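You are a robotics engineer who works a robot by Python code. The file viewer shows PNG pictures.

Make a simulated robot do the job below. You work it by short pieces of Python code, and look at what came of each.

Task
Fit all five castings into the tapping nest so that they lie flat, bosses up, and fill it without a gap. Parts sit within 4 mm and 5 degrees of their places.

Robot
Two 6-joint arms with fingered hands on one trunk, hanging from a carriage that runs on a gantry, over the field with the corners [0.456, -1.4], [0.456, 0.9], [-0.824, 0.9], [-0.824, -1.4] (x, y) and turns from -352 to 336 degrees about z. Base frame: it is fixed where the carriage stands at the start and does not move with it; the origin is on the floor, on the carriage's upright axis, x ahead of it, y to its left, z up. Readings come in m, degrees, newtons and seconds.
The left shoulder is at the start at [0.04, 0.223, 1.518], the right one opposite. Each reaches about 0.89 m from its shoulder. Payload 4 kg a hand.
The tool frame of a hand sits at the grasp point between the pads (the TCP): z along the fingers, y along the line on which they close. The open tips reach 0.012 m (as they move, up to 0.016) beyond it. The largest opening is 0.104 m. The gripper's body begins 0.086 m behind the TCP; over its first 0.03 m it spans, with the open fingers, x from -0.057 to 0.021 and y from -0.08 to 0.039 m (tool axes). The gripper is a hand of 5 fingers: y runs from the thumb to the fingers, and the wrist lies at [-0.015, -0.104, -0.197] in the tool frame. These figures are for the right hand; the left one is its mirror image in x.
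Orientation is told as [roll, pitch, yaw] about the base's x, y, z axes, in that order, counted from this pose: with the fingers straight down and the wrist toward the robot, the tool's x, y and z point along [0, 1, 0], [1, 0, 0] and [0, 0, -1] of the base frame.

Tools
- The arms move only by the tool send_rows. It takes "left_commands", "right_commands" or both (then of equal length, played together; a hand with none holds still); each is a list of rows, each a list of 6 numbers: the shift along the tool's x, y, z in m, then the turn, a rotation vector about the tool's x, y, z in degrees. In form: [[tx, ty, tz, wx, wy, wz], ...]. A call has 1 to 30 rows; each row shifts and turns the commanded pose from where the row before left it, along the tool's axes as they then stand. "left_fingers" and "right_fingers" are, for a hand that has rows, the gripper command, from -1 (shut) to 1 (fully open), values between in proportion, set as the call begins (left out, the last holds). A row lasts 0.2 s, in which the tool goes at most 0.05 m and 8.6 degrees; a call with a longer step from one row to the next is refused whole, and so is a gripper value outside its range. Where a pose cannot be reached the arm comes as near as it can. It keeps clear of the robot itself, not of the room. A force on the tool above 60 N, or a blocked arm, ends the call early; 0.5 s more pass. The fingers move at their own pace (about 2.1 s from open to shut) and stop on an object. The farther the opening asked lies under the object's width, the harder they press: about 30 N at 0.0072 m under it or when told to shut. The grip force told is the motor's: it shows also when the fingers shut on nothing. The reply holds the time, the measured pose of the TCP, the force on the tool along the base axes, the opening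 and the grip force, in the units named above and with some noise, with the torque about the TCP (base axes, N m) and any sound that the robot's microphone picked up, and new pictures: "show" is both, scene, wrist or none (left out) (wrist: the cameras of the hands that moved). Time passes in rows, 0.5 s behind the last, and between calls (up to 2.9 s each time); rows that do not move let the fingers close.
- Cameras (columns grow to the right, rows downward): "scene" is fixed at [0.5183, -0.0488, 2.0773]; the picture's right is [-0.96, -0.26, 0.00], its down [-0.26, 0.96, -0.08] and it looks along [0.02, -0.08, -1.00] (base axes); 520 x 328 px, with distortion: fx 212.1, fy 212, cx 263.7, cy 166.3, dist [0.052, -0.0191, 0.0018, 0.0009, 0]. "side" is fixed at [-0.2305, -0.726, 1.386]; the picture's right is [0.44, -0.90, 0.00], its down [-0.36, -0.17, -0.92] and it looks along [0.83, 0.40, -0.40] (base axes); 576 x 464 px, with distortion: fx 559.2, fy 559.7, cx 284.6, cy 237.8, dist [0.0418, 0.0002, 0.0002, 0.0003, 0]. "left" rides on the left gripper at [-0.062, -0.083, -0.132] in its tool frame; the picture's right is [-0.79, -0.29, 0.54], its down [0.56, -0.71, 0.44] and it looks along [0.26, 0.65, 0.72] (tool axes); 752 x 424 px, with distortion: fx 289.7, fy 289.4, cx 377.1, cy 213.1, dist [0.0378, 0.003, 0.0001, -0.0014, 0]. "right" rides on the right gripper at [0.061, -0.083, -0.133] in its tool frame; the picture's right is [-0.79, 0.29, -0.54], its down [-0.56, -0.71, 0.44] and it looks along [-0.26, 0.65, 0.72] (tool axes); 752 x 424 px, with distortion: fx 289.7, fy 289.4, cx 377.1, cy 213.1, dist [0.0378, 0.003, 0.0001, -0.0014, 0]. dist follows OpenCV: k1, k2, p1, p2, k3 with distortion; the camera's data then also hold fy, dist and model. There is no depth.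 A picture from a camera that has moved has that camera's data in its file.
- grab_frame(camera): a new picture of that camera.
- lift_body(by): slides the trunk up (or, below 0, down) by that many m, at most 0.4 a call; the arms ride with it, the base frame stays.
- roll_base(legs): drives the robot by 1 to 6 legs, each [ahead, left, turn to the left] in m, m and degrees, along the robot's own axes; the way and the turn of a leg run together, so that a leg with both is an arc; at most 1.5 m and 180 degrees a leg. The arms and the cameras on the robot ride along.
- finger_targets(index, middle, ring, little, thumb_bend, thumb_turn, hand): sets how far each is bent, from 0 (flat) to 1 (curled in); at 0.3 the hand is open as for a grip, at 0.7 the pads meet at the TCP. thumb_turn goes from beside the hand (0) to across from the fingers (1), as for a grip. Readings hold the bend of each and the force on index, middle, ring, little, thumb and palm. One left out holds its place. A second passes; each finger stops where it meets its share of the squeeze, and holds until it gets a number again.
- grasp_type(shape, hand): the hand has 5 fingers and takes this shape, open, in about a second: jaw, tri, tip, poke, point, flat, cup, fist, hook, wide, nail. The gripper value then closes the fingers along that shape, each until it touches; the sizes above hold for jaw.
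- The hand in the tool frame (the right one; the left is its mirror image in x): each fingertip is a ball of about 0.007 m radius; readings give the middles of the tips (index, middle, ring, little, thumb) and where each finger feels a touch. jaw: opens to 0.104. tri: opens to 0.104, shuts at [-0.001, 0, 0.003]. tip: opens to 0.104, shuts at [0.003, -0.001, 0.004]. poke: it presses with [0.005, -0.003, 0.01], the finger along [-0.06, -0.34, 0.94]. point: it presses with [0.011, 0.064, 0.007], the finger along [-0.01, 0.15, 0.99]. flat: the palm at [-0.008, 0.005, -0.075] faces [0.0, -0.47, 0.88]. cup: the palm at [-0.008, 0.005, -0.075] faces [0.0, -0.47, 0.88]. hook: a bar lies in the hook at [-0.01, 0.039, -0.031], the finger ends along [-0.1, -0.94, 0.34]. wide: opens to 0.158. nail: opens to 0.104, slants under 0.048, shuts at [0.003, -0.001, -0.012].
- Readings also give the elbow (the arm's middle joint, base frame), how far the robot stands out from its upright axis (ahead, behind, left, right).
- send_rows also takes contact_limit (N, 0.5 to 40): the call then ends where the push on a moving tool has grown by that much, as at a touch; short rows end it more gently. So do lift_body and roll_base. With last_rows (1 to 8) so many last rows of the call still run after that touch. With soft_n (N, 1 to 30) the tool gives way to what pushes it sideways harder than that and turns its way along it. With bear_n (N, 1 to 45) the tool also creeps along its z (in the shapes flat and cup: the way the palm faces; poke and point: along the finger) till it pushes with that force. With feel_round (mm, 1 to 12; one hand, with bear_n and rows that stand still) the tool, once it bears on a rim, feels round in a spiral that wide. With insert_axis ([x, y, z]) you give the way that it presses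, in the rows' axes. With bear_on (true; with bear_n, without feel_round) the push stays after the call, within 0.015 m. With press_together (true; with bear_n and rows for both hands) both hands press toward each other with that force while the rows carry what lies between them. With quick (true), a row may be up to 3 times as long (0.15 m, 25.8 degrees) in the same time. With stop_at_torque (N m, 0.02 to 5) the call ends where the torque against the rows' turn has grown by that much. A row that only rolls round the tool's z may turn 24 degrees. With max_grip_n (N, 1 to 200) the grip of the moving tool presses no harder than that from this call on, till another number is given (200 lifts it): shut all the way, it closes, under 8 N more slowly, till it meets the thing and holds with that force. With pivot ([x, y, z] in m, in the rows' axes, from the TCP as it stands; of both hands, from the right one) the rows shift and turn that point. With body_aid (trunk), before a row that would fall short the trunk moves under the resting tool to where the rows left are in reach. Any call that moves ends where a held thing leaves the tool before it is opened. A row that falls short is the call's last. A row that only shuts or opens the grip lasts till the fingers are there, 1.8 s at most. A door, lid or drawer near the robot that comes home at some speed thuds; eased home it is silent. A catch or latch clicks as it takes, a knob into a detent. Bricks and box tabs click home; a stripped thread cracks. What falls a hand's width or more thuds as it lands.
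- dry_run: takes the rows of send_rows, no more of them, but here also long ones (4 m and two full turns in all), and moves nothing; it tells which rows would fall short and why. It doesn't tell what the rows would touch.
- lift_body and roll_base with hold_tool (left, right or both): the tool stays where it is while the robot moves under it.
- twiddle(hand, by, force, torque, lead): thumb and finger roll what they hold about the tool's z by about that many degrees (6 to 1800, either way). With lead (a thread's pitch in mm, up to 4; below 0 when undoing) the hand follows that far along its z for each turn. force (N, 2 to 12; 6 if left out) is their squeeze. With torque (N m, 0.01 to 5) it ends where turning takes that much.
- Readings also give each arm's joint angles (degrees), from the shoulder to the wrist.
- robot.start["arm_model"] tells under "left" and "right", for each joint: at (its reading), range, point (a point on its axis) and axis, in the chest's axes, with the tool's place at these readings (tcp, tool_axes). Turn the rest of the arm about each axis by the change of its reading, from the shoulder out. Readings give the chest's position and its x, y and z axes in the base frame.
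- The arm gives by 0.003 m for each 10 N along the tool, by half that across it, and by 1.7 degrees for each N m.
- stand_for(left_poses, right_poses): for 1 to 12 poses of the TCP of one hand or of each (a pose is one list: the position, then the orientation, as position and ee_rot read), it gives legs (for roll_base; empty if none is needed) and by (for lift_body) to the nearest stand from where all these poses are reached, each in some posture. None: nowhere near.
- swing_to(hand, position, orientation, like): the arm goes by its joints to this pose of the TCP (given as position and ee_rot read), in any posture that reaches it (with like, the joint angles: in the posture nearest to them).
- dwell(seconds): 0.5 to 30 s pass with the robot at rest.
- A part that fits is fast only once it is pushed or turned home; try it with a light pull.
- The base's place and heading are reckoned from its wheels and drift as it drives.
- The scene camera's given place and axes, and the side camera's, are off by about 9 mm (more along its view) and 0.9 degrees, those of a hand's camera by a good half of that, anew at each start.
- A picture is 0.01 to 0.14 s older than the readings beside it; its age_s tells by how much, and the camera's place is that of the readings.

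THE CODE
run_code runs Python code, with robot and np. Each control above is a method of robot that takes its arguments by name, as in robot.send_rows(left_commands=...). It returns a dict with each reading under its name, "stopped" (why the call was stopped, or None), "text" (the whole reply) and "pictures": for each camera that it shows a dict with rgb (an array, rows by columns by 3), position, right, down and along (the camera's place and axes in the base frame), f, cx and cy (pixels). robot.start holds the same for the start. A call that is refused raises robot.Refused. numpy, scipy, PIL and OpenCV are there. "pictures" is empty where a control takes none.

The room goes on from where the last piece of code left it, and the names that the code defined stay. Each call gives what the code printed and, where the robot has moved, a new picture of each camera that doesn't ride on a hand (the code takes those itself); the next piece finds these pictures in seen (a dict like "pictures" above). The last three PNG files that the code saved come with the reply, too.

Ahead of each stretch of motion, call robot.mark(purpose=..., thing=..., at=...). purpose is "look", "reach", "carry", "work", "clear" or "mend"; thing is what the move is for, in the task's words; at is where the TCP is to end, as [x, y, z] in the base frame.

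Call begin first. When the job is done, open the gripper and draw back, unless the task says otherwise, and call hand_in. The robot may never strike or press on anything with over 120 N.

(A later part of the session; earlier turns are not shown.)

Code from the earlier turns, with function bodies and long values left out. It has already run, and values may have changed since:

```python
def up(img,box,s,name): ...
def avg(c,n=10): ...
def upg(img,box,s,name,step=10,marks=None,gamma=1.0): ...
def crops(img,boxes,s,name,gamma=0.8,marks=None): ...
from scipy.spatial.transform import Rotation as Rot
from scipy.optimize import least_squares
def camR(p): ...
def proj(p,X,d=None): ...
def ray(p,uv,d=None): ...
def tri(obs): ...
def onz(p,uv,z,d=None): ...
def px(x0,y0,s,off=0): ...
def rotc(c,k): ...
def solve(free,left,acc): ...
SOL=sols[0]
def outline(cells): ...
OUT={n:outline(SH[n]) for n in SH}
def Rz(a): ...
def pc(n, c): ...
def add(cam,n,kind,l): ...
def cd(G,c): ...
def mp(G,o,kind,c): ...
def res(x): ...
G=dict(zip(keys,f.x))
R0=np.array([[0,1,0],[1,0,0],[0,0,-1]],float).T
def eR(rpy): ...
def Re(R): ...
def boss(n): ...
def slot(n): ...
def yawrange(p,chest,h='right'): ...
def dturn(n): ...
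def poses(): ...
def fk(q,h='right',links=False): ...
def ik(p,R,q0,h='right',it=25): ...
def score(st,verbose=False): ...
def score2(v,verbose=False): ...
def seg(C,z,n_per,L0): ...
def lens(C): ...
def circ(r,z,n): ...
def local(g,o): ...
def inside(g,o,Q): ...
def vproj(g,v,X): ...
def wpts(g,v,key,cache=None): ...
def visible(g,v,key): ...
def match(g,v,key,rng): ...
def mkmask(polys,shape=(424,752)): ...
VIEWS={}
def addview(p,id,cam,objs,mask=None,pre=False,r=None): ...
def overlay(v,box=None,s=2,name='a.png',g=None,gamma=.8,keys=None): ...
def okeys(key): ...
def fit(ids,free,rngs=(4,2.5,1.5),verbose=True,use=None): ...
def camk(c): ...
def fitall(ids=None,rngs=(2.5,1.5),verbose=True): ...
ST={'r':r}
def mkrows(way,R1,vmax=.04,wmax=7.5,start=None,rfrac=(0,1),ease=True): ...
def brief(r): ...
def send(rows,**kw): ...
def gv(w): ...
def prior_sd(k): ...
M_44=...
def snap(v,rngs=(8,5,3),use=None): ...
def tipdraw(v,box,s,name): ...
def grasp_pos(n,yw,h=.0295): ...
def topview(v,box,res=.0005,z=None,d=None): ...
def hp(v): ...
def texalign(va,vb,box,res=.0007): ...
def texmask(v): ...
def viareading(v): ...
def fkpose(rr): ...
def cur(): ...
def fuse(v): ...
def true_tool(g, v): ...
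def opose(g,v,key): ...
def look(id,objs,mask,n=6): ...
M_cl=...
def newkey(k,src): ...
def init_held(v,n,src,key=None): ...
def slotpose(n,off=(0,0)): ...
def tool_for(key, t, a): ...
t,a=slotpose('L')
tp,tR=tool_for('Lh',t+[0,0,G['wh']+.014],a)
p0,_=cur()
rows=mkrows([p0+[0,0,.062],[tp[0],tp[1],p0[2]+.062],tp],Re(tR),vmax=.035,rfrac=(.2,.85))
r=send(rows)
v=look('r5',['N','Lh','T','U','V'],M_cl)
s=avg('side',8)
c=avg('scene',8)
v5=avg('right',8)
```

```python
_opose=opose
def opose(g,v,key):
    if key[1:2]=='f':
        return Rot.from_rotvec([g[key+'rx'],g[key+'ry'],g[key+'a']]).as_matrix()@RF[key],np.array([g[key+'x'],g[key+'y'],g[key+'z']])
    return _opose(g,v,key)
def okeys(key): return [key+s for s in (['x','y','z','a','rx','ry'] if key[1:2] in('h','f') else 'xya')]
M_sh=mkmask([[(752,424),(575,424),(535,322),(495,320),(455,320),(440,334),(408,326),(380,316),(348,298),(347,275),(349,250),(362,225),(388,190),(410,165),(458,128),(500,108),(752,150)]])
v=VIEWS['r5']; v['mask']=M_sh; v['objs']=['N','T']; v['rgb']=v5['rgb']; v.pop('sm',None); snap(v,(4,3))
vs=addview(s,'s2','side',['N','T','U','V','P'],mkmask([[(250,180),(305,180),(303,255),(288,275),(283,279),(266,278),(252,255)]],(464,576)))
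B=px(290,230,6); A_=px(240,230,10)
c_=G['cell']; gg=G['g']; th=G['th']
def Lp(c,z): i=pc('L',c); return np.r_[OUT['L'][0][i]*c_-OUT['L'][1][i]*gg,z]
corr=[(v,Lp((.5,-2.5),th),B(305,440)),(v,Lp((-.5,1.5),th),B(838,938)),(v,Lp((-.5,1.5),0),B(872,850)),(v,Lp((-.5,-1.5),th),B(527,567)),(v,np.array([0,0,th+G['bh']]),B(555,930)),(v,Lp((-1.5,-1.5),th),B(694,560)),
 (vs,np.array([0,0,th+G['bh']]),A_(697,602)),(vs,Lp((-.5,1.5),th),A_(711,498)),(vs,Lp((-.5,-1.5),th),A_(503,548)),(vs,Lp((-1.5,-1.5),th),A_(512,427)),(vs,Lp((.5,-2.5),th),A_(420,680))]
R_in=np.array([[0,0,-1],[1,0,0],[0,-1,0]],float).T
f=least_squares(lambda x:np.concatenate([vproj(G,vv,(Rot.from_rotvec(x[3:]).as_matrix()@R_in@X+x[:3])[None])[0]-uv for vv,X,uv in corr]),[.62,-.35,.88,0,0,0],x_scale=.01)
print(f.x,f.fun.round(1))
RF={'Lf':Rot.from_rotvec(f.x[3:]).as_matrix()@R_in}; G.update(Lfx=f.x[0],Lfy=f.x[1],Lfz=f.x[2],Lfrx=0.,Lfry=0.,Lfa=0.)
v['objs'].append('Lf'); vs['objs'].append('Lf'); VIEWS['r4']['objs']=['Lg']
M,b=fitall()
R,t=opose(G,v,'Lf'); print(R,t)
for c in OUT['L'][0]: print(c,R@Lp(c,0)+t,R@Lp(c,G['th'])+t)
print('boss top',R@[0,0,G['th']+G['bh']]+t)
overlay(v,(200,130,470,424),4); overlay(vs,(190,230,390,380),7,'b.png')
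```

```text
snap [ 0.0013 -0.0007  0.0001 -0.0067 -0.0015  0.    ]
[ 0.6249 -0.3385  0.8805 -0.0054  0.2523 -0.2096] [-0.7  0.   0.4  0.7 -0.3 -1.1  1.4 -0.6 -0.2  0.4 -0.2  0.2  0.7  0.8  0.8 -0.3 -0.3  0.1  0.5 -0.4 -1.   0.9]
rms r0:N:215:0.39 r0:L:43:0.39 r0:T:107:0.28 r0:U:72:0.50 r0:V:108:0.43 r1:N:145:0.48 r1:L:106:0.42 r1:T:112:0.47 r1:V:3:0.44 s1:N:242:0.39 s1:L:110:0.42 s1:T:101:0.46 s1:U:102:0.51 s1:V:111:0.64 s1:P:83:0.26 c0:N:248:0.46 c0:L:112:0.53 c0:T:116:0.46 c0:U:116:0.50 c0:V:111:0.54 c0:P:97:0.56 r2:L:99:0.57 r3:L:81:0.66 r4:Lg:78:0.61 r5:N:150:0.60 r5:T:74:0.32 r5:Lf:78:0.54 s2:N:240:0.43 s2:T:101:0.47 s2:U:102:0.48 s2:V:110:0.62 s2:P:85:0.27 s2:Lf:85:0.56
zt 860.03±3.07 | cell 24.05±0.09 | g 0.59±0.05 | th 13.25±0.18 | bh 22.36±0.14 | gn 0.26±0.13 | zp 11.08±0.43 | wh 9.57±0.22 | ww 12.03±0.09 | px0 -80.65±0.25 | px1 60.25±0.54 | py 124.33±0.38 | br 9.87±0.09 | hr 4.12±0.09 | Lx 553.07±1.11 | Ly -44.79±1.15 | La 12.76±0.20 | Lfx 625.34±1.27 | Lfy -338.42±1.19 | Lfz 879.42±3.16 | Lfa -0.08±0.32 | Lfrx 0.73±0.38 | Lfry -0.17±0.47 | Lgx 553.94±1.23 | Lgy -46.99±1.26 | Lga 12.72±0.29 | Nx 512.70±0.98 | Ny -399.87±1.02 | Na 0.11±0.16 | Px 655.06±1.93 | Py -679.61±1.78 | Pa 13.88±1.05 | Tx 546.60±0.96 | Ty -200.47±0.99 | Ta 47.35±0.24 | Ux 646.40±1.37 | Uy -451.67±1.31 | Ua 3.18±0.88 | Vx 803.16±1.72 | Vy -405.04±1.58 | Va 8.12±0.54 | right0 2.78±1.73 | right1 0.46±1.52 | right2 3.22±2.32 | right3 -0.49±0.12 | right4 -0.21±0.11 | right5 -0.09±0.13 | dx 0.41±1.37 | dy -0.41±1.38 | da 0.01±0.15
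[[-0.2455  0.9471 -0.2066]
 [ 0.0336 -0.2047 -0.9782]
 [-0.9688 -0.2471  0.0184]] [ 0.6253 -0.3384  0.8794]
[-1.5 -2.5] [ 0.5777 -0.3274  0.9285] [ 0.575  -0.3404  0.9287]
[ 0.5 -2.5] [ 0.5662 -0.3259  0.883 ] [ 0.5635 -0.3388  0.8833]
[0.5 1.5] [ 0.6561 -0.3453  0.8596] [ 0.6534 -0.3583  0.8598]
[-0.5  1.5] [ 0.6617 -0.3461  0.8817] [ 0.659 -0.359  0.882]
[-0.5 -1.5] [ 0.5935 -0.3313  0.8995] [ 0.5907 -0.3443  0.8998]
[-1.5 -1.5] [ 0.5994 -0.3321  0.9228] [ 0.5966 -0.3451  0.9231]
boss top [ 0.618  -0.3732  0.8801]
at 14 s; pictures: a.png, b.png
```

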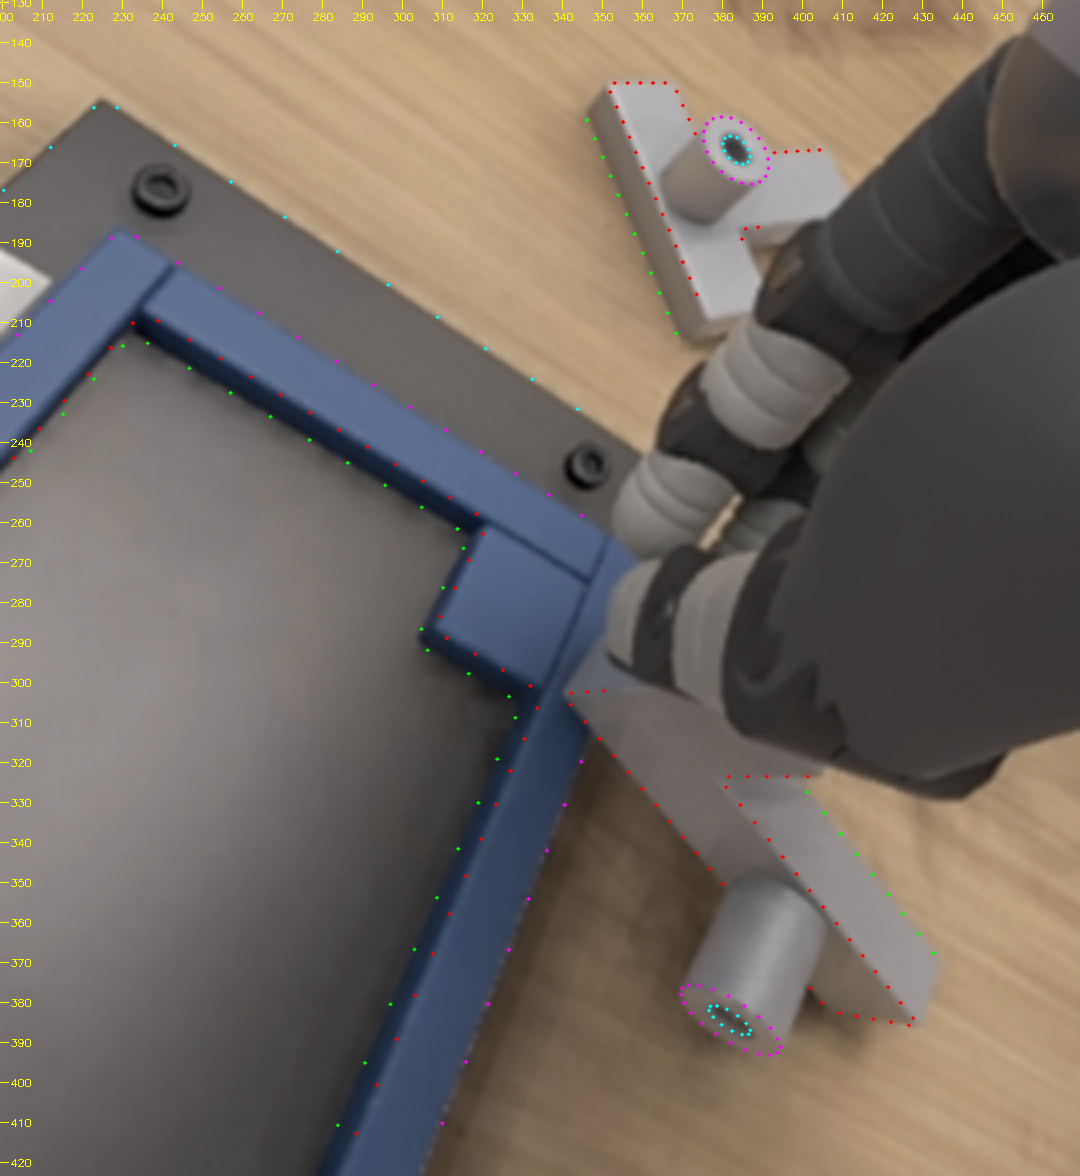

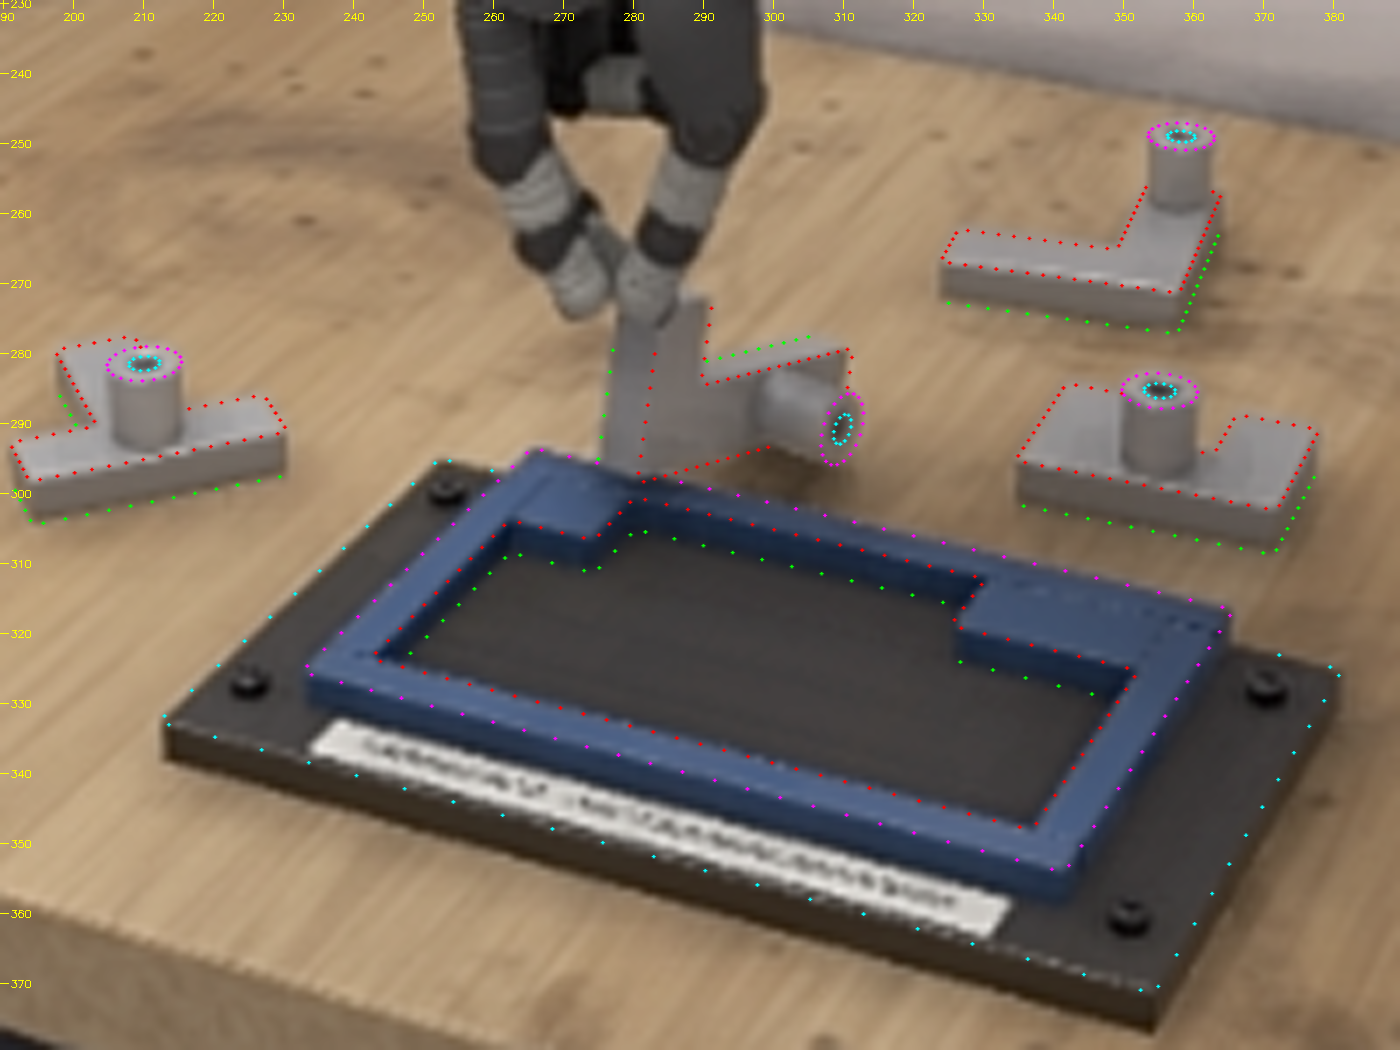

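```python
R,t=opose(G,v,'Lf'); nrm=-R[:,2].copy(); nrm[2]=0; nrm/=np.linalg.norm(nrm); ywp=np.degrees(np.arctan2(nrm[1],nrm[0]))
face=R@np.array([-1.5*G['cell']+.0065,-2*G['cell'],G['th']])+t; print(face,nrm,ywp)
thumb_y=-.038   # thumb ball centre at 60 mm opening
p1=face-nrm*(.007+.009)-nrm*thumb_y; p1[2]=face[2]+.0026
p0,_=cur()
robot.mark(purpose='mend',thing='L-shaped casting',at=p1.tolist())
rows=mkrows([[p0[0]+.012,p0[1]+.006,p0[2]+.002],[p1[0],p1[1],p0[2]+.002],p1+[0,0,.02],p1],[0,0,ywp],vmax=.009); print(len(rows),p1)
r=send(rows,right_fingers=gv(.06),contact_limit=5)
v=look('r6',['N','Lf','T'],M_44); overlay(v,(200,130,470,424),4)
s=avg('side',4); upg(s['rgb'],(240,230,350,320),9,'b.png',gamma=.8)
```

```text
[ 0.5843 -0.3425  0.9202] [0.2067 0.9784 0.    ] 78.07191882525919
11 [ 0.5889 -0.321   0.9228]
t 17.0 stop None p [0.5898, -0.32, 0.9226] rot [0.0, 0.2, 78.1] F [0.2, 0.1, -0.2] T [-0.01, 0.0, 0.0] w 0.0585 gf 0.1
   tips [[0.0084, 0.0375, 0.0044], [-0.0102, 0.0369, 0.0034], [0.0002, -0.039, 0.0035]] ff [0.1, 0.1, 0.1, 0.0, 0.0, 0.0] q [-14.9, 34.6, 0.0, 93.8, 62.5, -51.4, -50.8] chest z 1.5188
    ["right joints allow a turn about the tool's z of: [210.0, -120.0]"]
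at 17 s; pictures: scene, side, a.png, b.png
```

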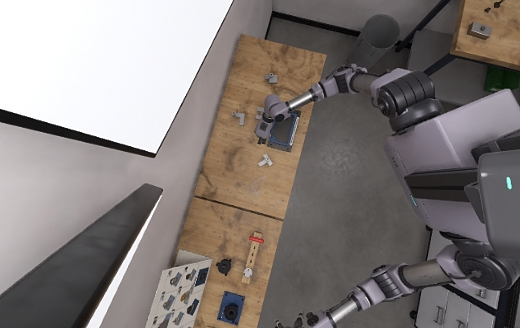

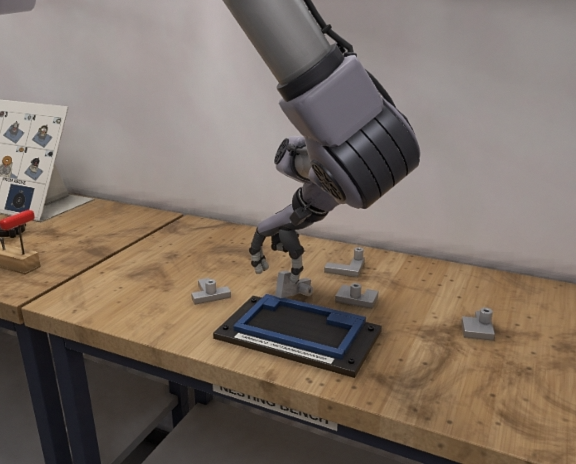

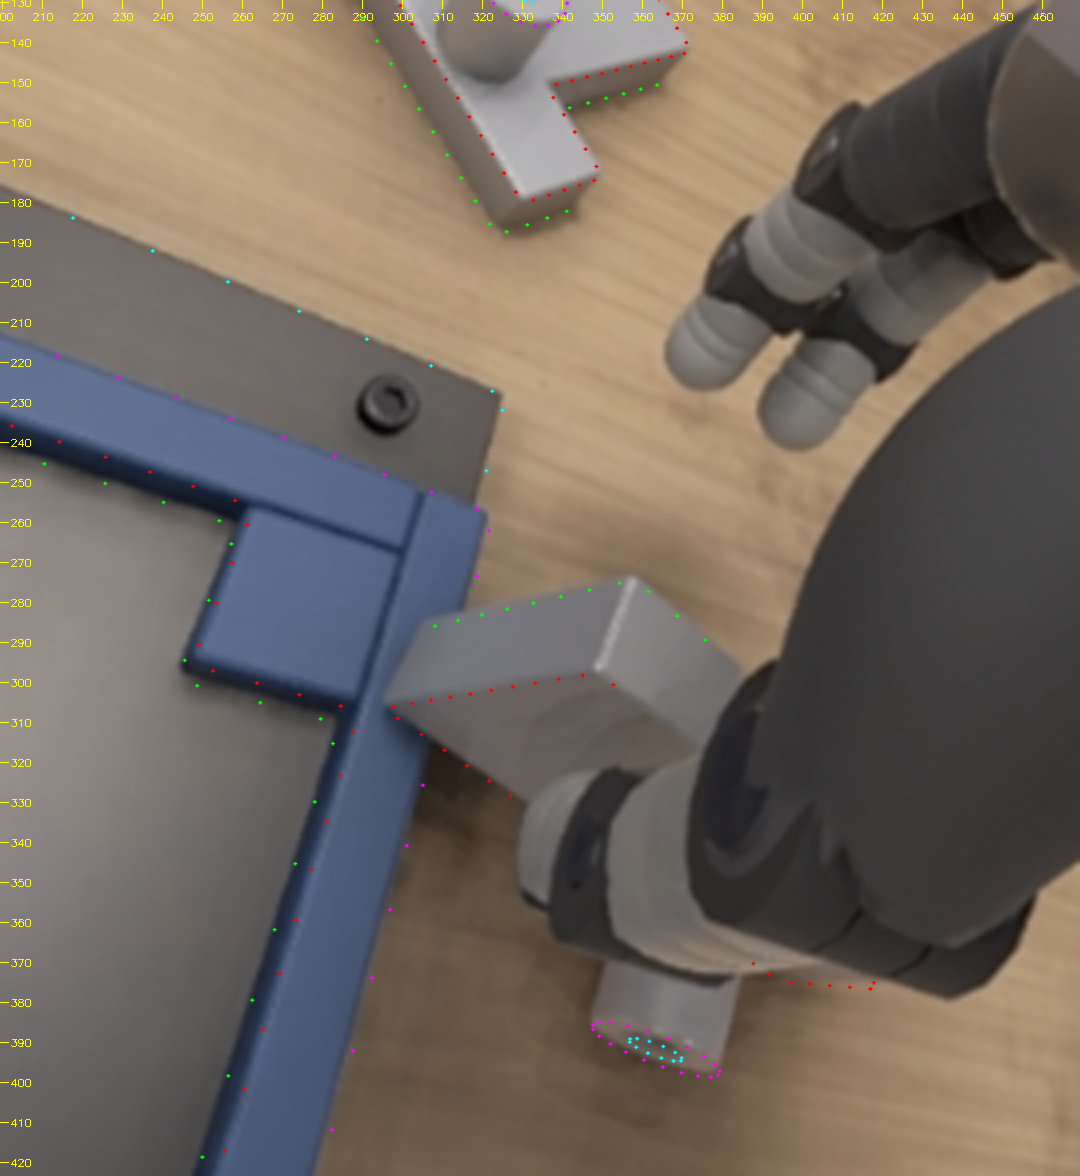

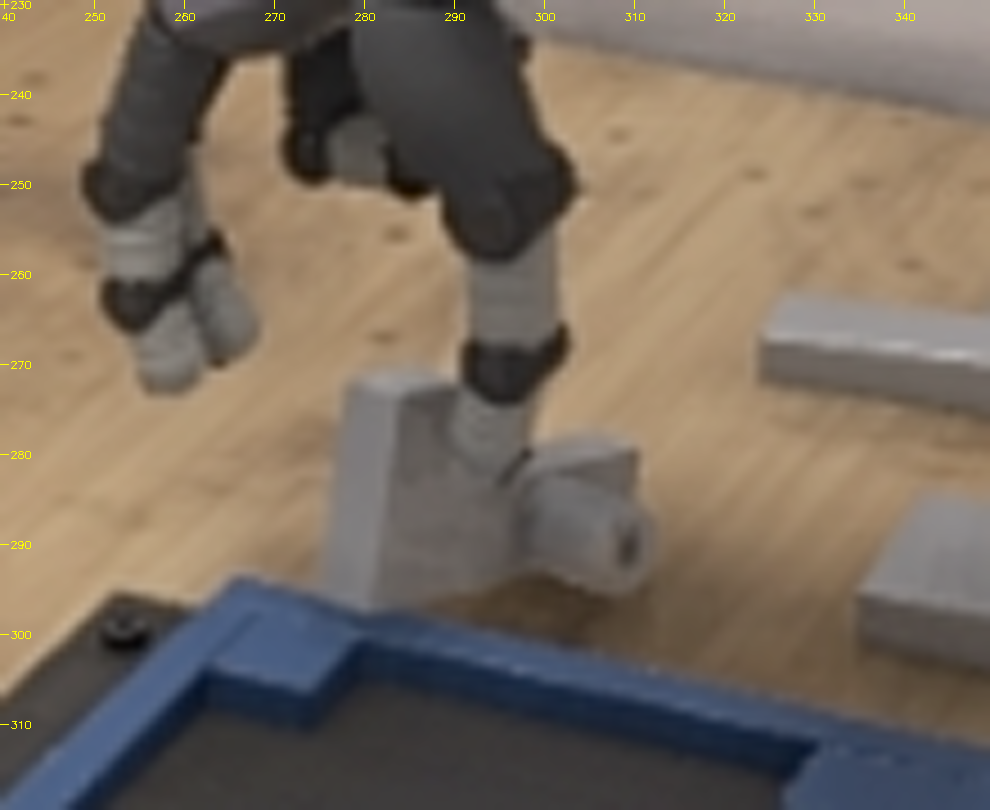

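```python
p0,_=cur(); p2=p0+nrm*.042
robot.mark(purpose='mend',thing='L-shaped casting',at=p2.tolist())
r=send(mkrows([p2],[0,0,ywp],vmax=.005,ease=False),contact_limit=6)
v=look('r7',['N','T'],M_44); overlay(v,(150,130,470,424),4)
s=avg('side',6); upg(s['rgb'],(220,230,350,320),9,'b.png',gamma=.8)
```

```text
t 19.3 stop None p [0.599, -0.278, 0.9229] rot [0.2, -0.1, 78.1] F [-0.6, 0.9, 0.7] T [0.0, 0.02, -0.01] w 0.059 gf 0.1
   tips [[0.0084, 0.0375, 0.0044], [-0.0102, 0.0369, 0.0034], [0.0002, -0.039, 0.0035]] ff [0.0, 0.0, 0.0, 0.0, 0.1, 0.0] q [-9.1, 28.7, 0.0, 91.9, 56.6, -55.7, -49.9] chest z 1.5188
    ["right joints allow a turn about the tool's z of: [210.0, -120.0]"]
at 19 s; pictures: scene, side, a.png, b.png
```

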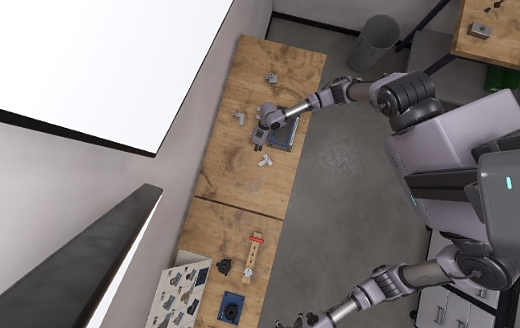

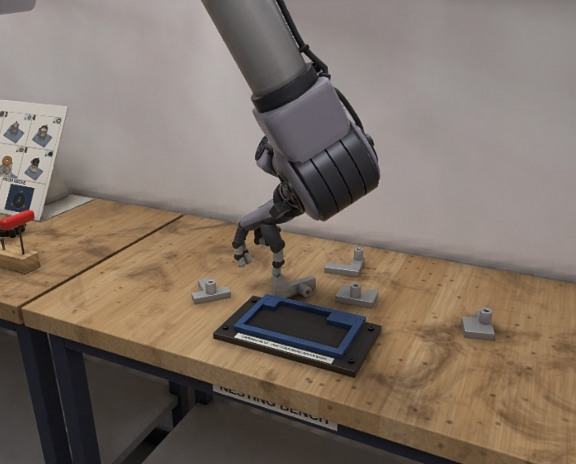

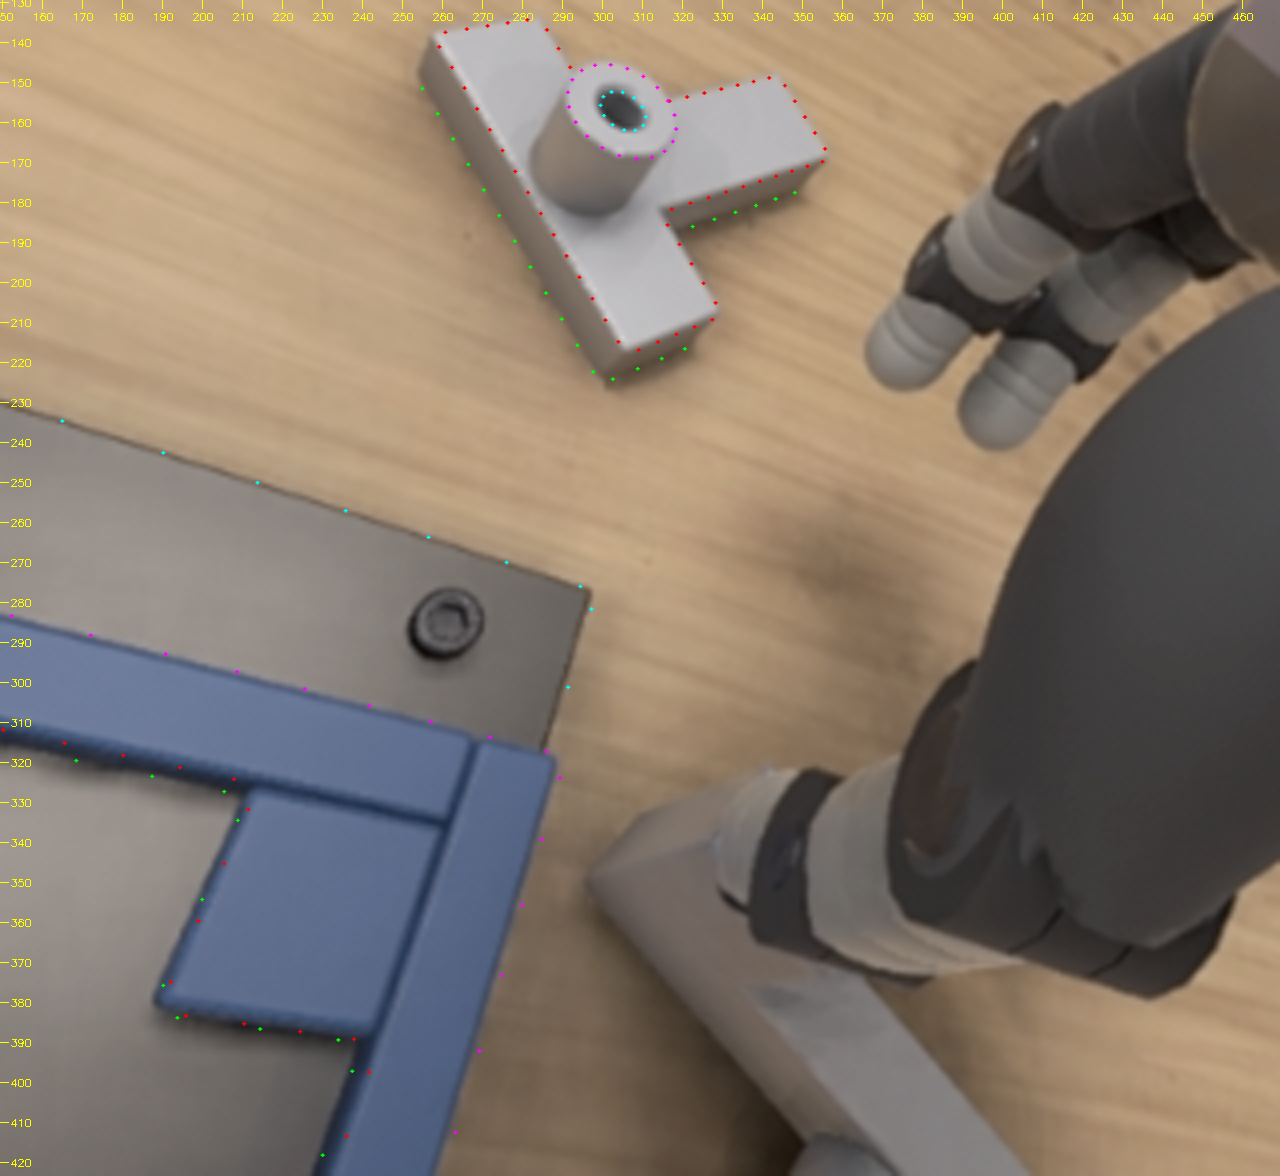

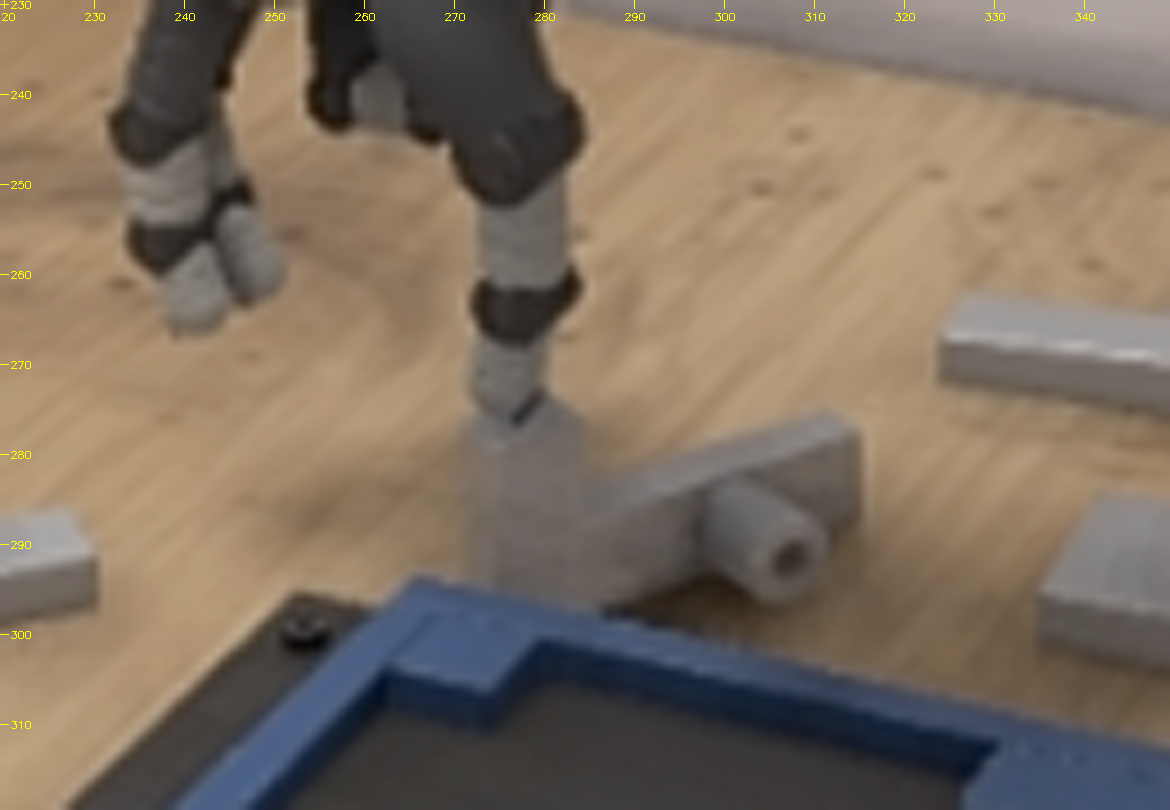

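```python
M_60=mkmask([[(752,424),(600,424),(530,325),(462,368),(440,386),(400,376),(375,380),(335,368),(324,345),(332,322),(350,316),(372,314),(378,296),(392,286),(400,250),(385,240),(384,228),(362,226),(362,208),(376,185),(400,155),(458,124),(500,108),(752,150)]])
for i in ['r6','r7']: VIEWS[i]['mask']=M_60; snap(VIEWS[i],(4,3))
vs=addview(s,'s3','side',['N','T','U','V','P'],mkmask([[(228,180),(300,180),(287,245),(284,270),(280,279),(270,278),(268,250),(252,268),(232,268)]],(464,576)))
B=px(150,130,4); A_=px(220,230,9)
corr=[(v,Lp((.5,-2.5),th),B(588,882)),(v,Lp((-.5,-1.5),th),B(755,990)),
 (vs,np.array([0,0,th+G['bh']]),A_(790,557)),(vs,Lp((-.5,1.5),th),A_(862,432)),(vs,Lp((-.5,1.5),0),A_(825,411)),(vs,Lp((-.5,-1.5),th),A_(585,525)),(vs,Lp((-1.5,-1.5),th),A_(585,425)),(vs,Lp((.5,1.5),th),A_(860,520))]
f=least_squares(lambda x:np.concatenate([vproj(G,vv,(Rot.from_rotvec(x[3:]).as_matrix()@R_in@X+x[:3])[None])[0]-uv for vv,X,uv in corr]),[.62,-.35,.88,0,0,0],x_scale=.01)
print(f.x,f.fun.round(1))
RF['Lf2']=Rot.from_rotvec(f.x[3:]).as_matrix()@R_in; G.update(Lf2x=f.x[0],Lf2y=f.x[1],Lf2z=f.x[2],Lf2rx=0.,Lf2ry=0.,Lf2a=0.)
v['objs'].append('Lf2'); vs['objs'].append('Lf2')
M,b=fitall()
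R,t=opose(G,v,'Lf2'); print(R,t)
for c in OUT['L'][0]: print(c,R@Lp(c,0)+t,R@Lp(c,G['th'])+t)
print('boss top',R@[0,0,G['th']+G['bh']]+t)
overlay(v,(200,230,470,424),4); overlay(vs,(220,230,350,320),9,'b.png')
```

```text
snap [ 0.0005  0.0016  0.0009  0.0027 -0.0017  0.0019]
snap [ 0.0009 -0.0001  0.0001 -0.002  -0.0021 -0.0007]
[ 0.6471 -0.333   0.8697  0.0064  0.0061 -0.5133] [ 0.4  0.5 -0.6 -0.9  0.4  0.7  0.  -0.1 -0.  -0.4  0.7 -0.5  0.7 -0.7 -0.1  0.4]
rms r0:N:215:0.38 r0:L:43:0.40 r0:T:107:0.28 r0:U:72:0.53 r0:V:108:0.44 r1:N:145:0.46 r1:L:106:0.42 r1:T:112:0.46 r1:V:3:0.33 s1:N:242:0.41 s1:L:110:0.42 s1:T:101:0.43 s1:U:102:0.50 s1:V:111:0.63 s1:P:84:0.32 c0:N:249:0.44 c0:L:112:0.53 c0:T:116:0.46 c0:U:116:0.49 c0:V:111:0.53 c0:P:97:0.56 r2:L:99:0.56 r3:L:81:0.66 r4:Lg:78:0.60 r5:N:152:0.63 r5:T:74:0.35 r5:Lf:78:0.53 s2:N:240:0.43 s2:T:101:0.44 s2:U:102:0.48 s2:V:110:0.62 s2:P:85:0.27 s2:Lf:86:0.56 r6:N:115:0.45 r6:Lf:63:0.56 r6:T:108:0.41 r7:N:73:0.52 r7:T:108:0.42 r7:Lf2:40:0.58 s3:N:242:0.41 s3:T:101:0.44 s3:U:102:0.49 s3:V:112:0.63 s3:P:85:0.32 s3:Lf2:82:0.52
zt 860.46±2.90 | cell 23.96±0.07 | g 0.58±0.04 | th 13.29±0.13 | bh 22.24±0.11 | gn 0.46±0.11 | zp 11.28±0.33 | wh 9.71±0.17 | ww 11.73±0.07 | px0 -80.35±0.22 | px1 60.21±0.29 | py 124.13±0.33 | br 9.81±0.08 | hr 4.10±0.08 | Lx 552.98±1.08 | Ly -45.37±1.11 | La 12.72±0.20 | Lfx 624.79±1.09 | Lfy -338.30±1.12 | Lfz 879.87±2.94 | Lfa -0.08±0.26 | Lfrx 0.99±0.26 | Lfry -0.08±0.34 | Lf2x 643.30±1.14 | Lf2y -334.84±1.18 | Lf2z 873.10±2.98 | Lf2a -1.67±0.44 | Lf2rx -0.10±0.44 | Lf2ry -0.05±0.51 | Lgx 553.96±1.20 | Lgy -47.45±1.23 | Lga 12.69±0.28 | Nx 512.28±0.92 | Ny -399.87±0.98 | Na 0.11±0.15 | Px 654.81±1.74 | Py -678.97±1.63 | Pa 13.89±0.87 | Tx 546.43±0.93 | Ty -200.80±0.97 | Ta 47.38±0.19 | Ux 646.11±1.26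 | Uy -451.55±1.25 | Ua 3.25±0.81 | Vx 802.50±1.57 | Vy -405.03±1.52 | Va 8.09±0.50 | right0 2.84±1.66 | right1 0.73±1.47 | right2 3.28±2.21 | right3 -0.49±0.11 | right4 -0.22±0.10 | right5 -0.04±0.12 | dx -0.05±1.31 | dy -0.43±1.32 | da -0.04±0.14
[[-0.0032  0.8564 -0.5163]
 [ 0.006  -0.5163 -0.8564]
 [-1.     -0.0058 -0.0034]] [ 0.6433 -0.3348  0.8731]
[-1.5 -2.5] [ 0.5925 -0.3043  0.9089] [ 0.5856 -0.3157  0.9089]
[ 0.5 -2.5] [ 0.5923 -0.3041  0.862 ] [ 0.5855 -0.3154  0.862 ]
[0.5 1.5] [ 0.6736 -0.3531  0.8615] [ 0.6668 -0.3644  0.8614]
[-0.5  1.5] [ 0.6737 -0.3532  0.8843] [ 0.6668 -0.3646  0.8843]
[-0.5 -1.5] [ 0.612  -0.316   0.8847] [ 0.6051 -0.3274  0.8847]
[-1.5 -1.5] [ 0.6121 -0.3161  0.9088] [ 0.6052 -0.3275  0.9087]
boss top [ 0.625  -0.3653  0.873 ]
at 19 s; pictures: a.png, b.png
```

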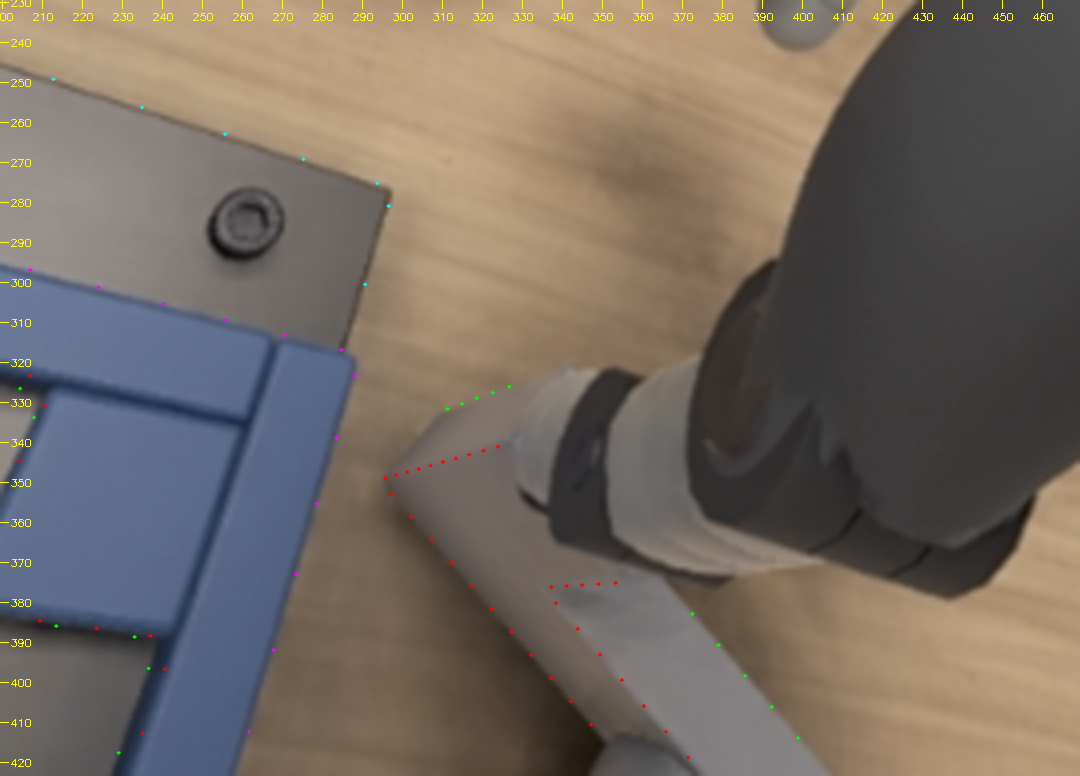

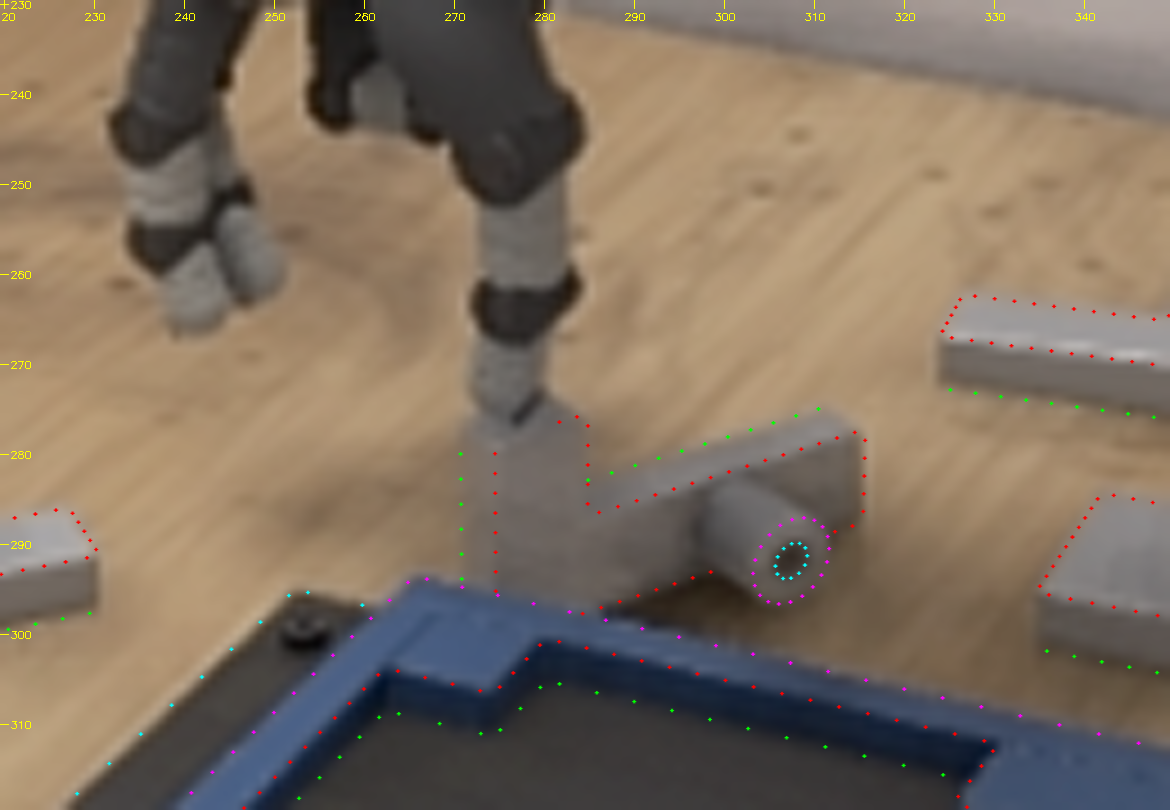

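```python
nrm=-R[:,2].copy(); nrm[2]=0; nrm/=np.linalg.norm(nrm)
top=R@np.array([-1.5*G['cell']+G['g'],-2*G['cell']+.001,.0045])+t
tp,tR=true_tool(G,v); thb=tp+tR@np.array(r['right_fingertips'][4]); print(top,thb)
d=top+[0,0,.007+.0015]-thb
p0,_=cur(); p1=p0+d; p2=p1+nrm*.032+[0,0,-.006]
robot.mark(purpose='mend',thing='L-shaped casting',at=p2.tolist())
r=send(mkrows([p1],[0,0,ywp],vmax=.006),contact_limit=2)
dt=tR.T@nrm*.004
rows=[[0]*6]*2+[[dt[0],dt[1],z,0,0,0] for z in (0,0,0,.0003,.0006,.001,.0012,.0015)]
r=send(rows,bear_n=2.5)
v=look('r8',['N','T'],M_60); overlay(v,(150,130,470,424),4)
s=avg('side',6); upg(s['rgb'],(220,230,350,320),9,'b.png',gamma=.8)
```

```text
[ 0.6009 -0.3147  0.9087] [ 0.5901 -0.3161  0.9189]
t 20.2 stop None p [0.6087, -0.2764, 0.921] rot [-0.5, 0.0, 78.2] F [0.2, -0.5, 0.2] T [0.0, -0.03, -0.01] w 0.059 gf 0.0
   tips [[0.0084, 0.0375, 0.0044], [-0.0102, 0.0369, 0.0034], [0.0002, -0.039, 0.0035]] ff [0.0, 0.0, 0.1, 0.1, 0.0, 0.0] q [-7.3, 28.4, 0.0, 89.8, 56.3, -55.9, -51.1] chest z 1.5188
    ["right joints allow a turn about the tool's z of: [210.0, -120.0]"]
t 22.7 stop None p [0.6258, -0.2492, 0.9134] rot [-0.4, 0.0, 78.2] F [-0.3, 1.1, 0.5] T [-0.02, 0.02, 0.02] w 0.0602 gf 0.1
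   tips [[0.0084, 0.0375, 0.0044], [-0.0102, 0.0369, 0.0034], [0.0001, -0.0368, 0.0029]] ff [0.1, 0.0, 0.0, 0.0, 0.6, 0.0] q [-1.2, 24.4, 0.0, 84.1, 53.3, -57.7, -53.1] chest z 1.5188
    ["right joints allow a turn about the tool's z of: [210.0, -120.0]", 'right_touch: [-, -, -, -, [0.004, -0.0421, 0.012]]']
at 23 s; pictures: scene, side, a.png, b.png
```

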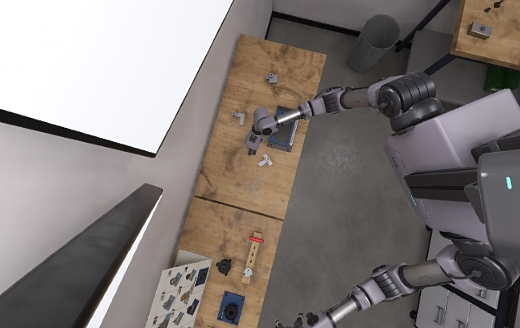

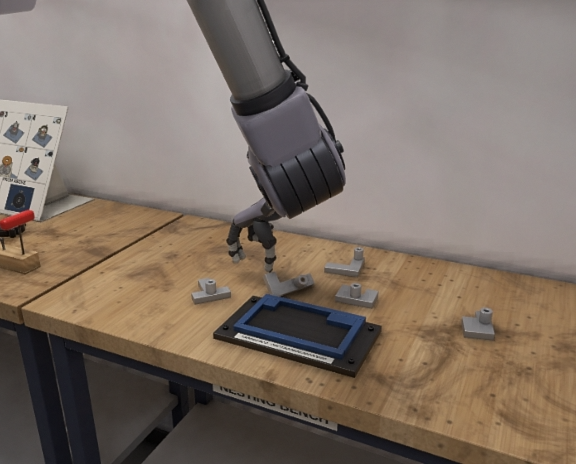

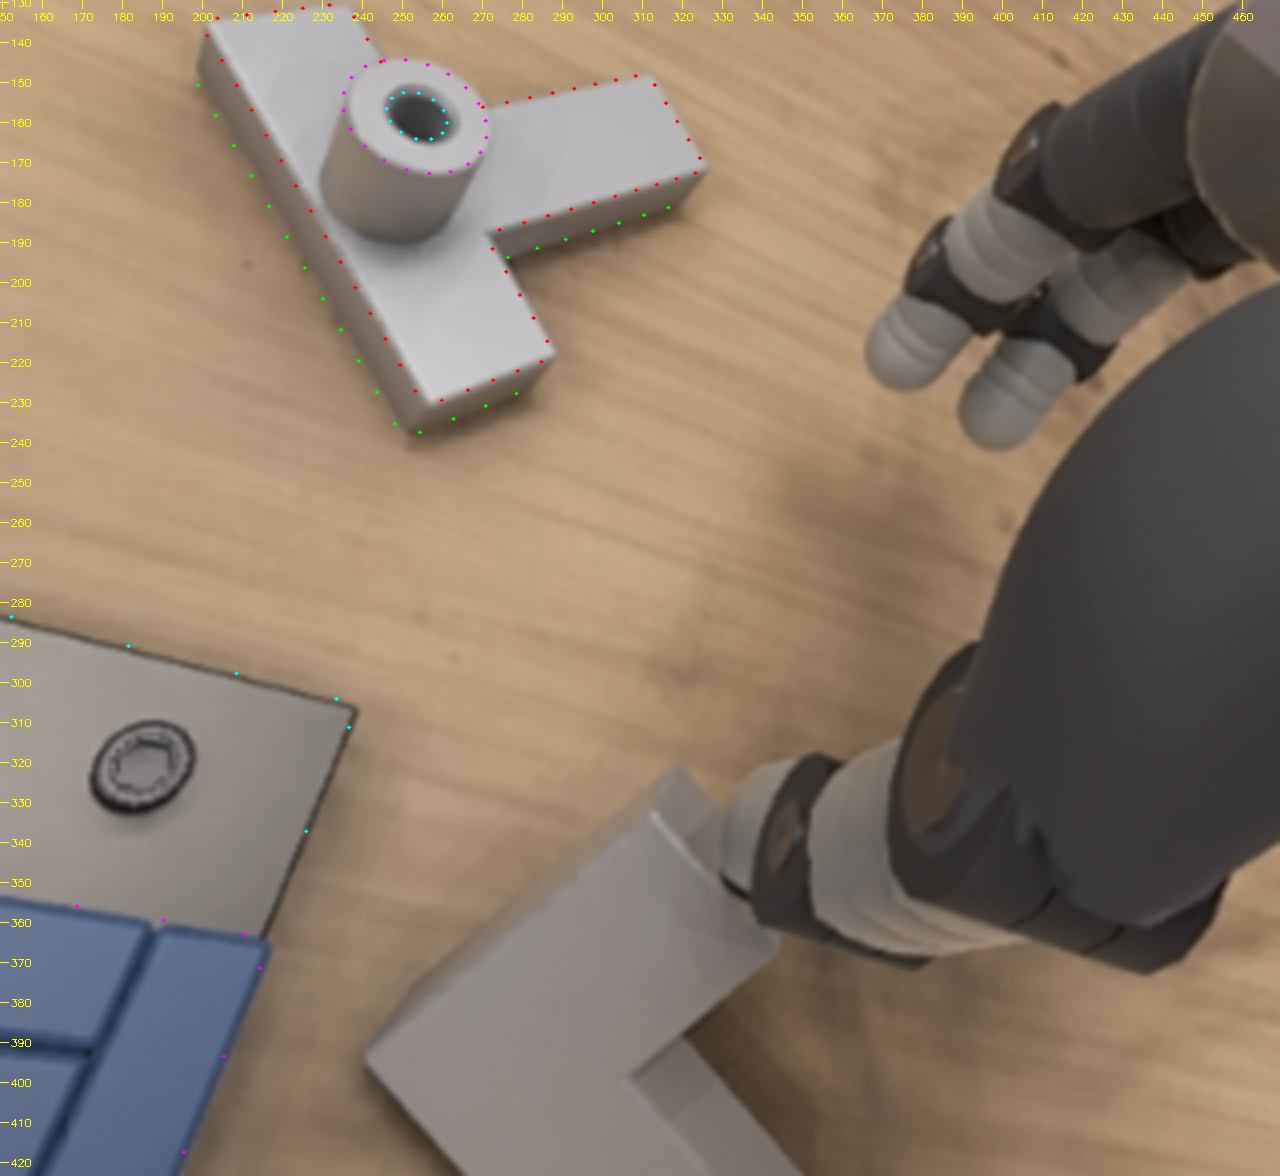

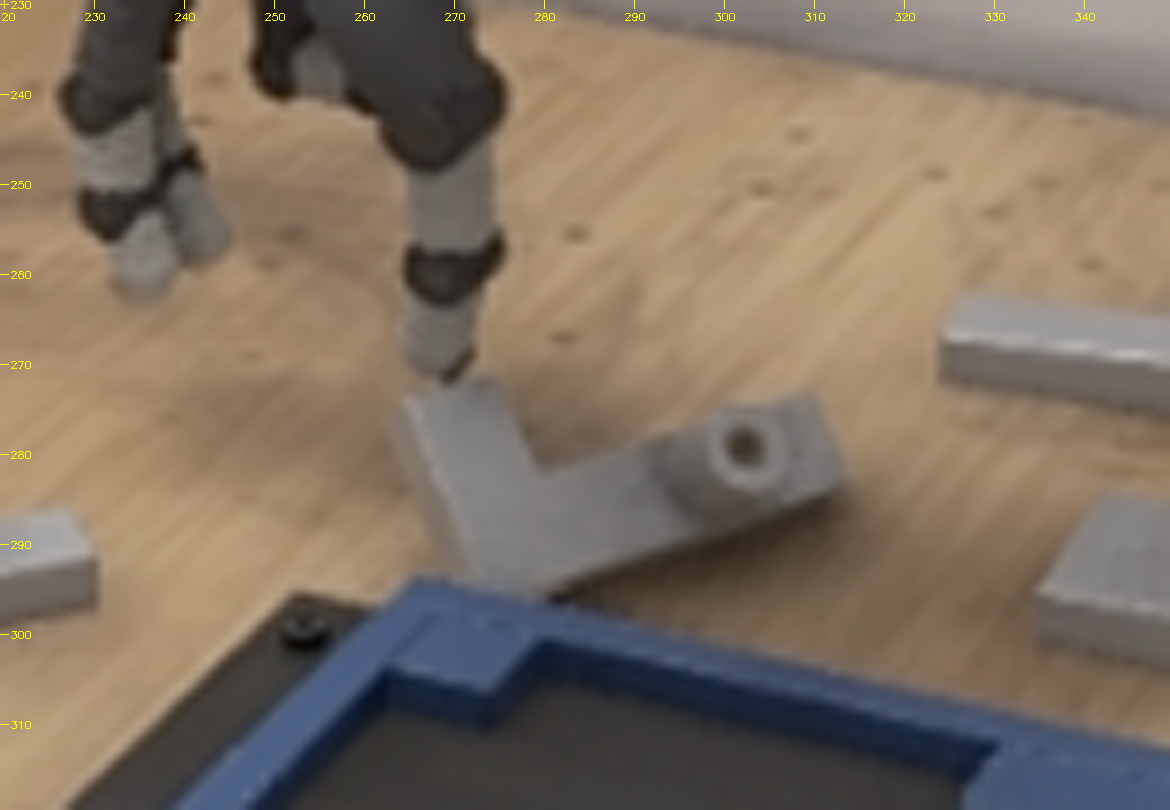

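```python
p0,_=cur(); p2=p0+nrm*.014+[0,0,-.004]
robot.mark(purpose='mend',thing='L-shaped casting',at=p2.tolist())
r=send(mkrows([p2],[0,0,ywp],vmax=.004,ease=False),contact_limit=4)
v=look('r9',['N','T'],M_60); overlay(v,(100,100,470,424),3)
s=avg('side',6); upg(s['rgb'],(220,230,350,320),9,'b.png',gamma=.8)
```

```text
t 23.9 stop None p [0.634, -0.2373, 0.9106] rot [0.1, 0.2, 78.1] F [-0.2, 0.0, -1.0] T [0.0, 0.0, -0.01] w 0.0614 gf 0.1
   tips [[0.0084, 0.0375, 0.0044], [-0.0102, 0.0369, 0.0034], [0.0005, -0.0383, 0.0033]] ff [0.0, 0.0, 0.0, 0.0, 0.0, 0.1] q [1.8, 22.7, 0.0, 80.7, 52.1, -58.6, -54.0] chest z 1.5188
    ["right joints allow a turn about the tool's z of: [200.0, -80.0]"]
at 24 s; pictures: scene, side, a.png, b.png
```

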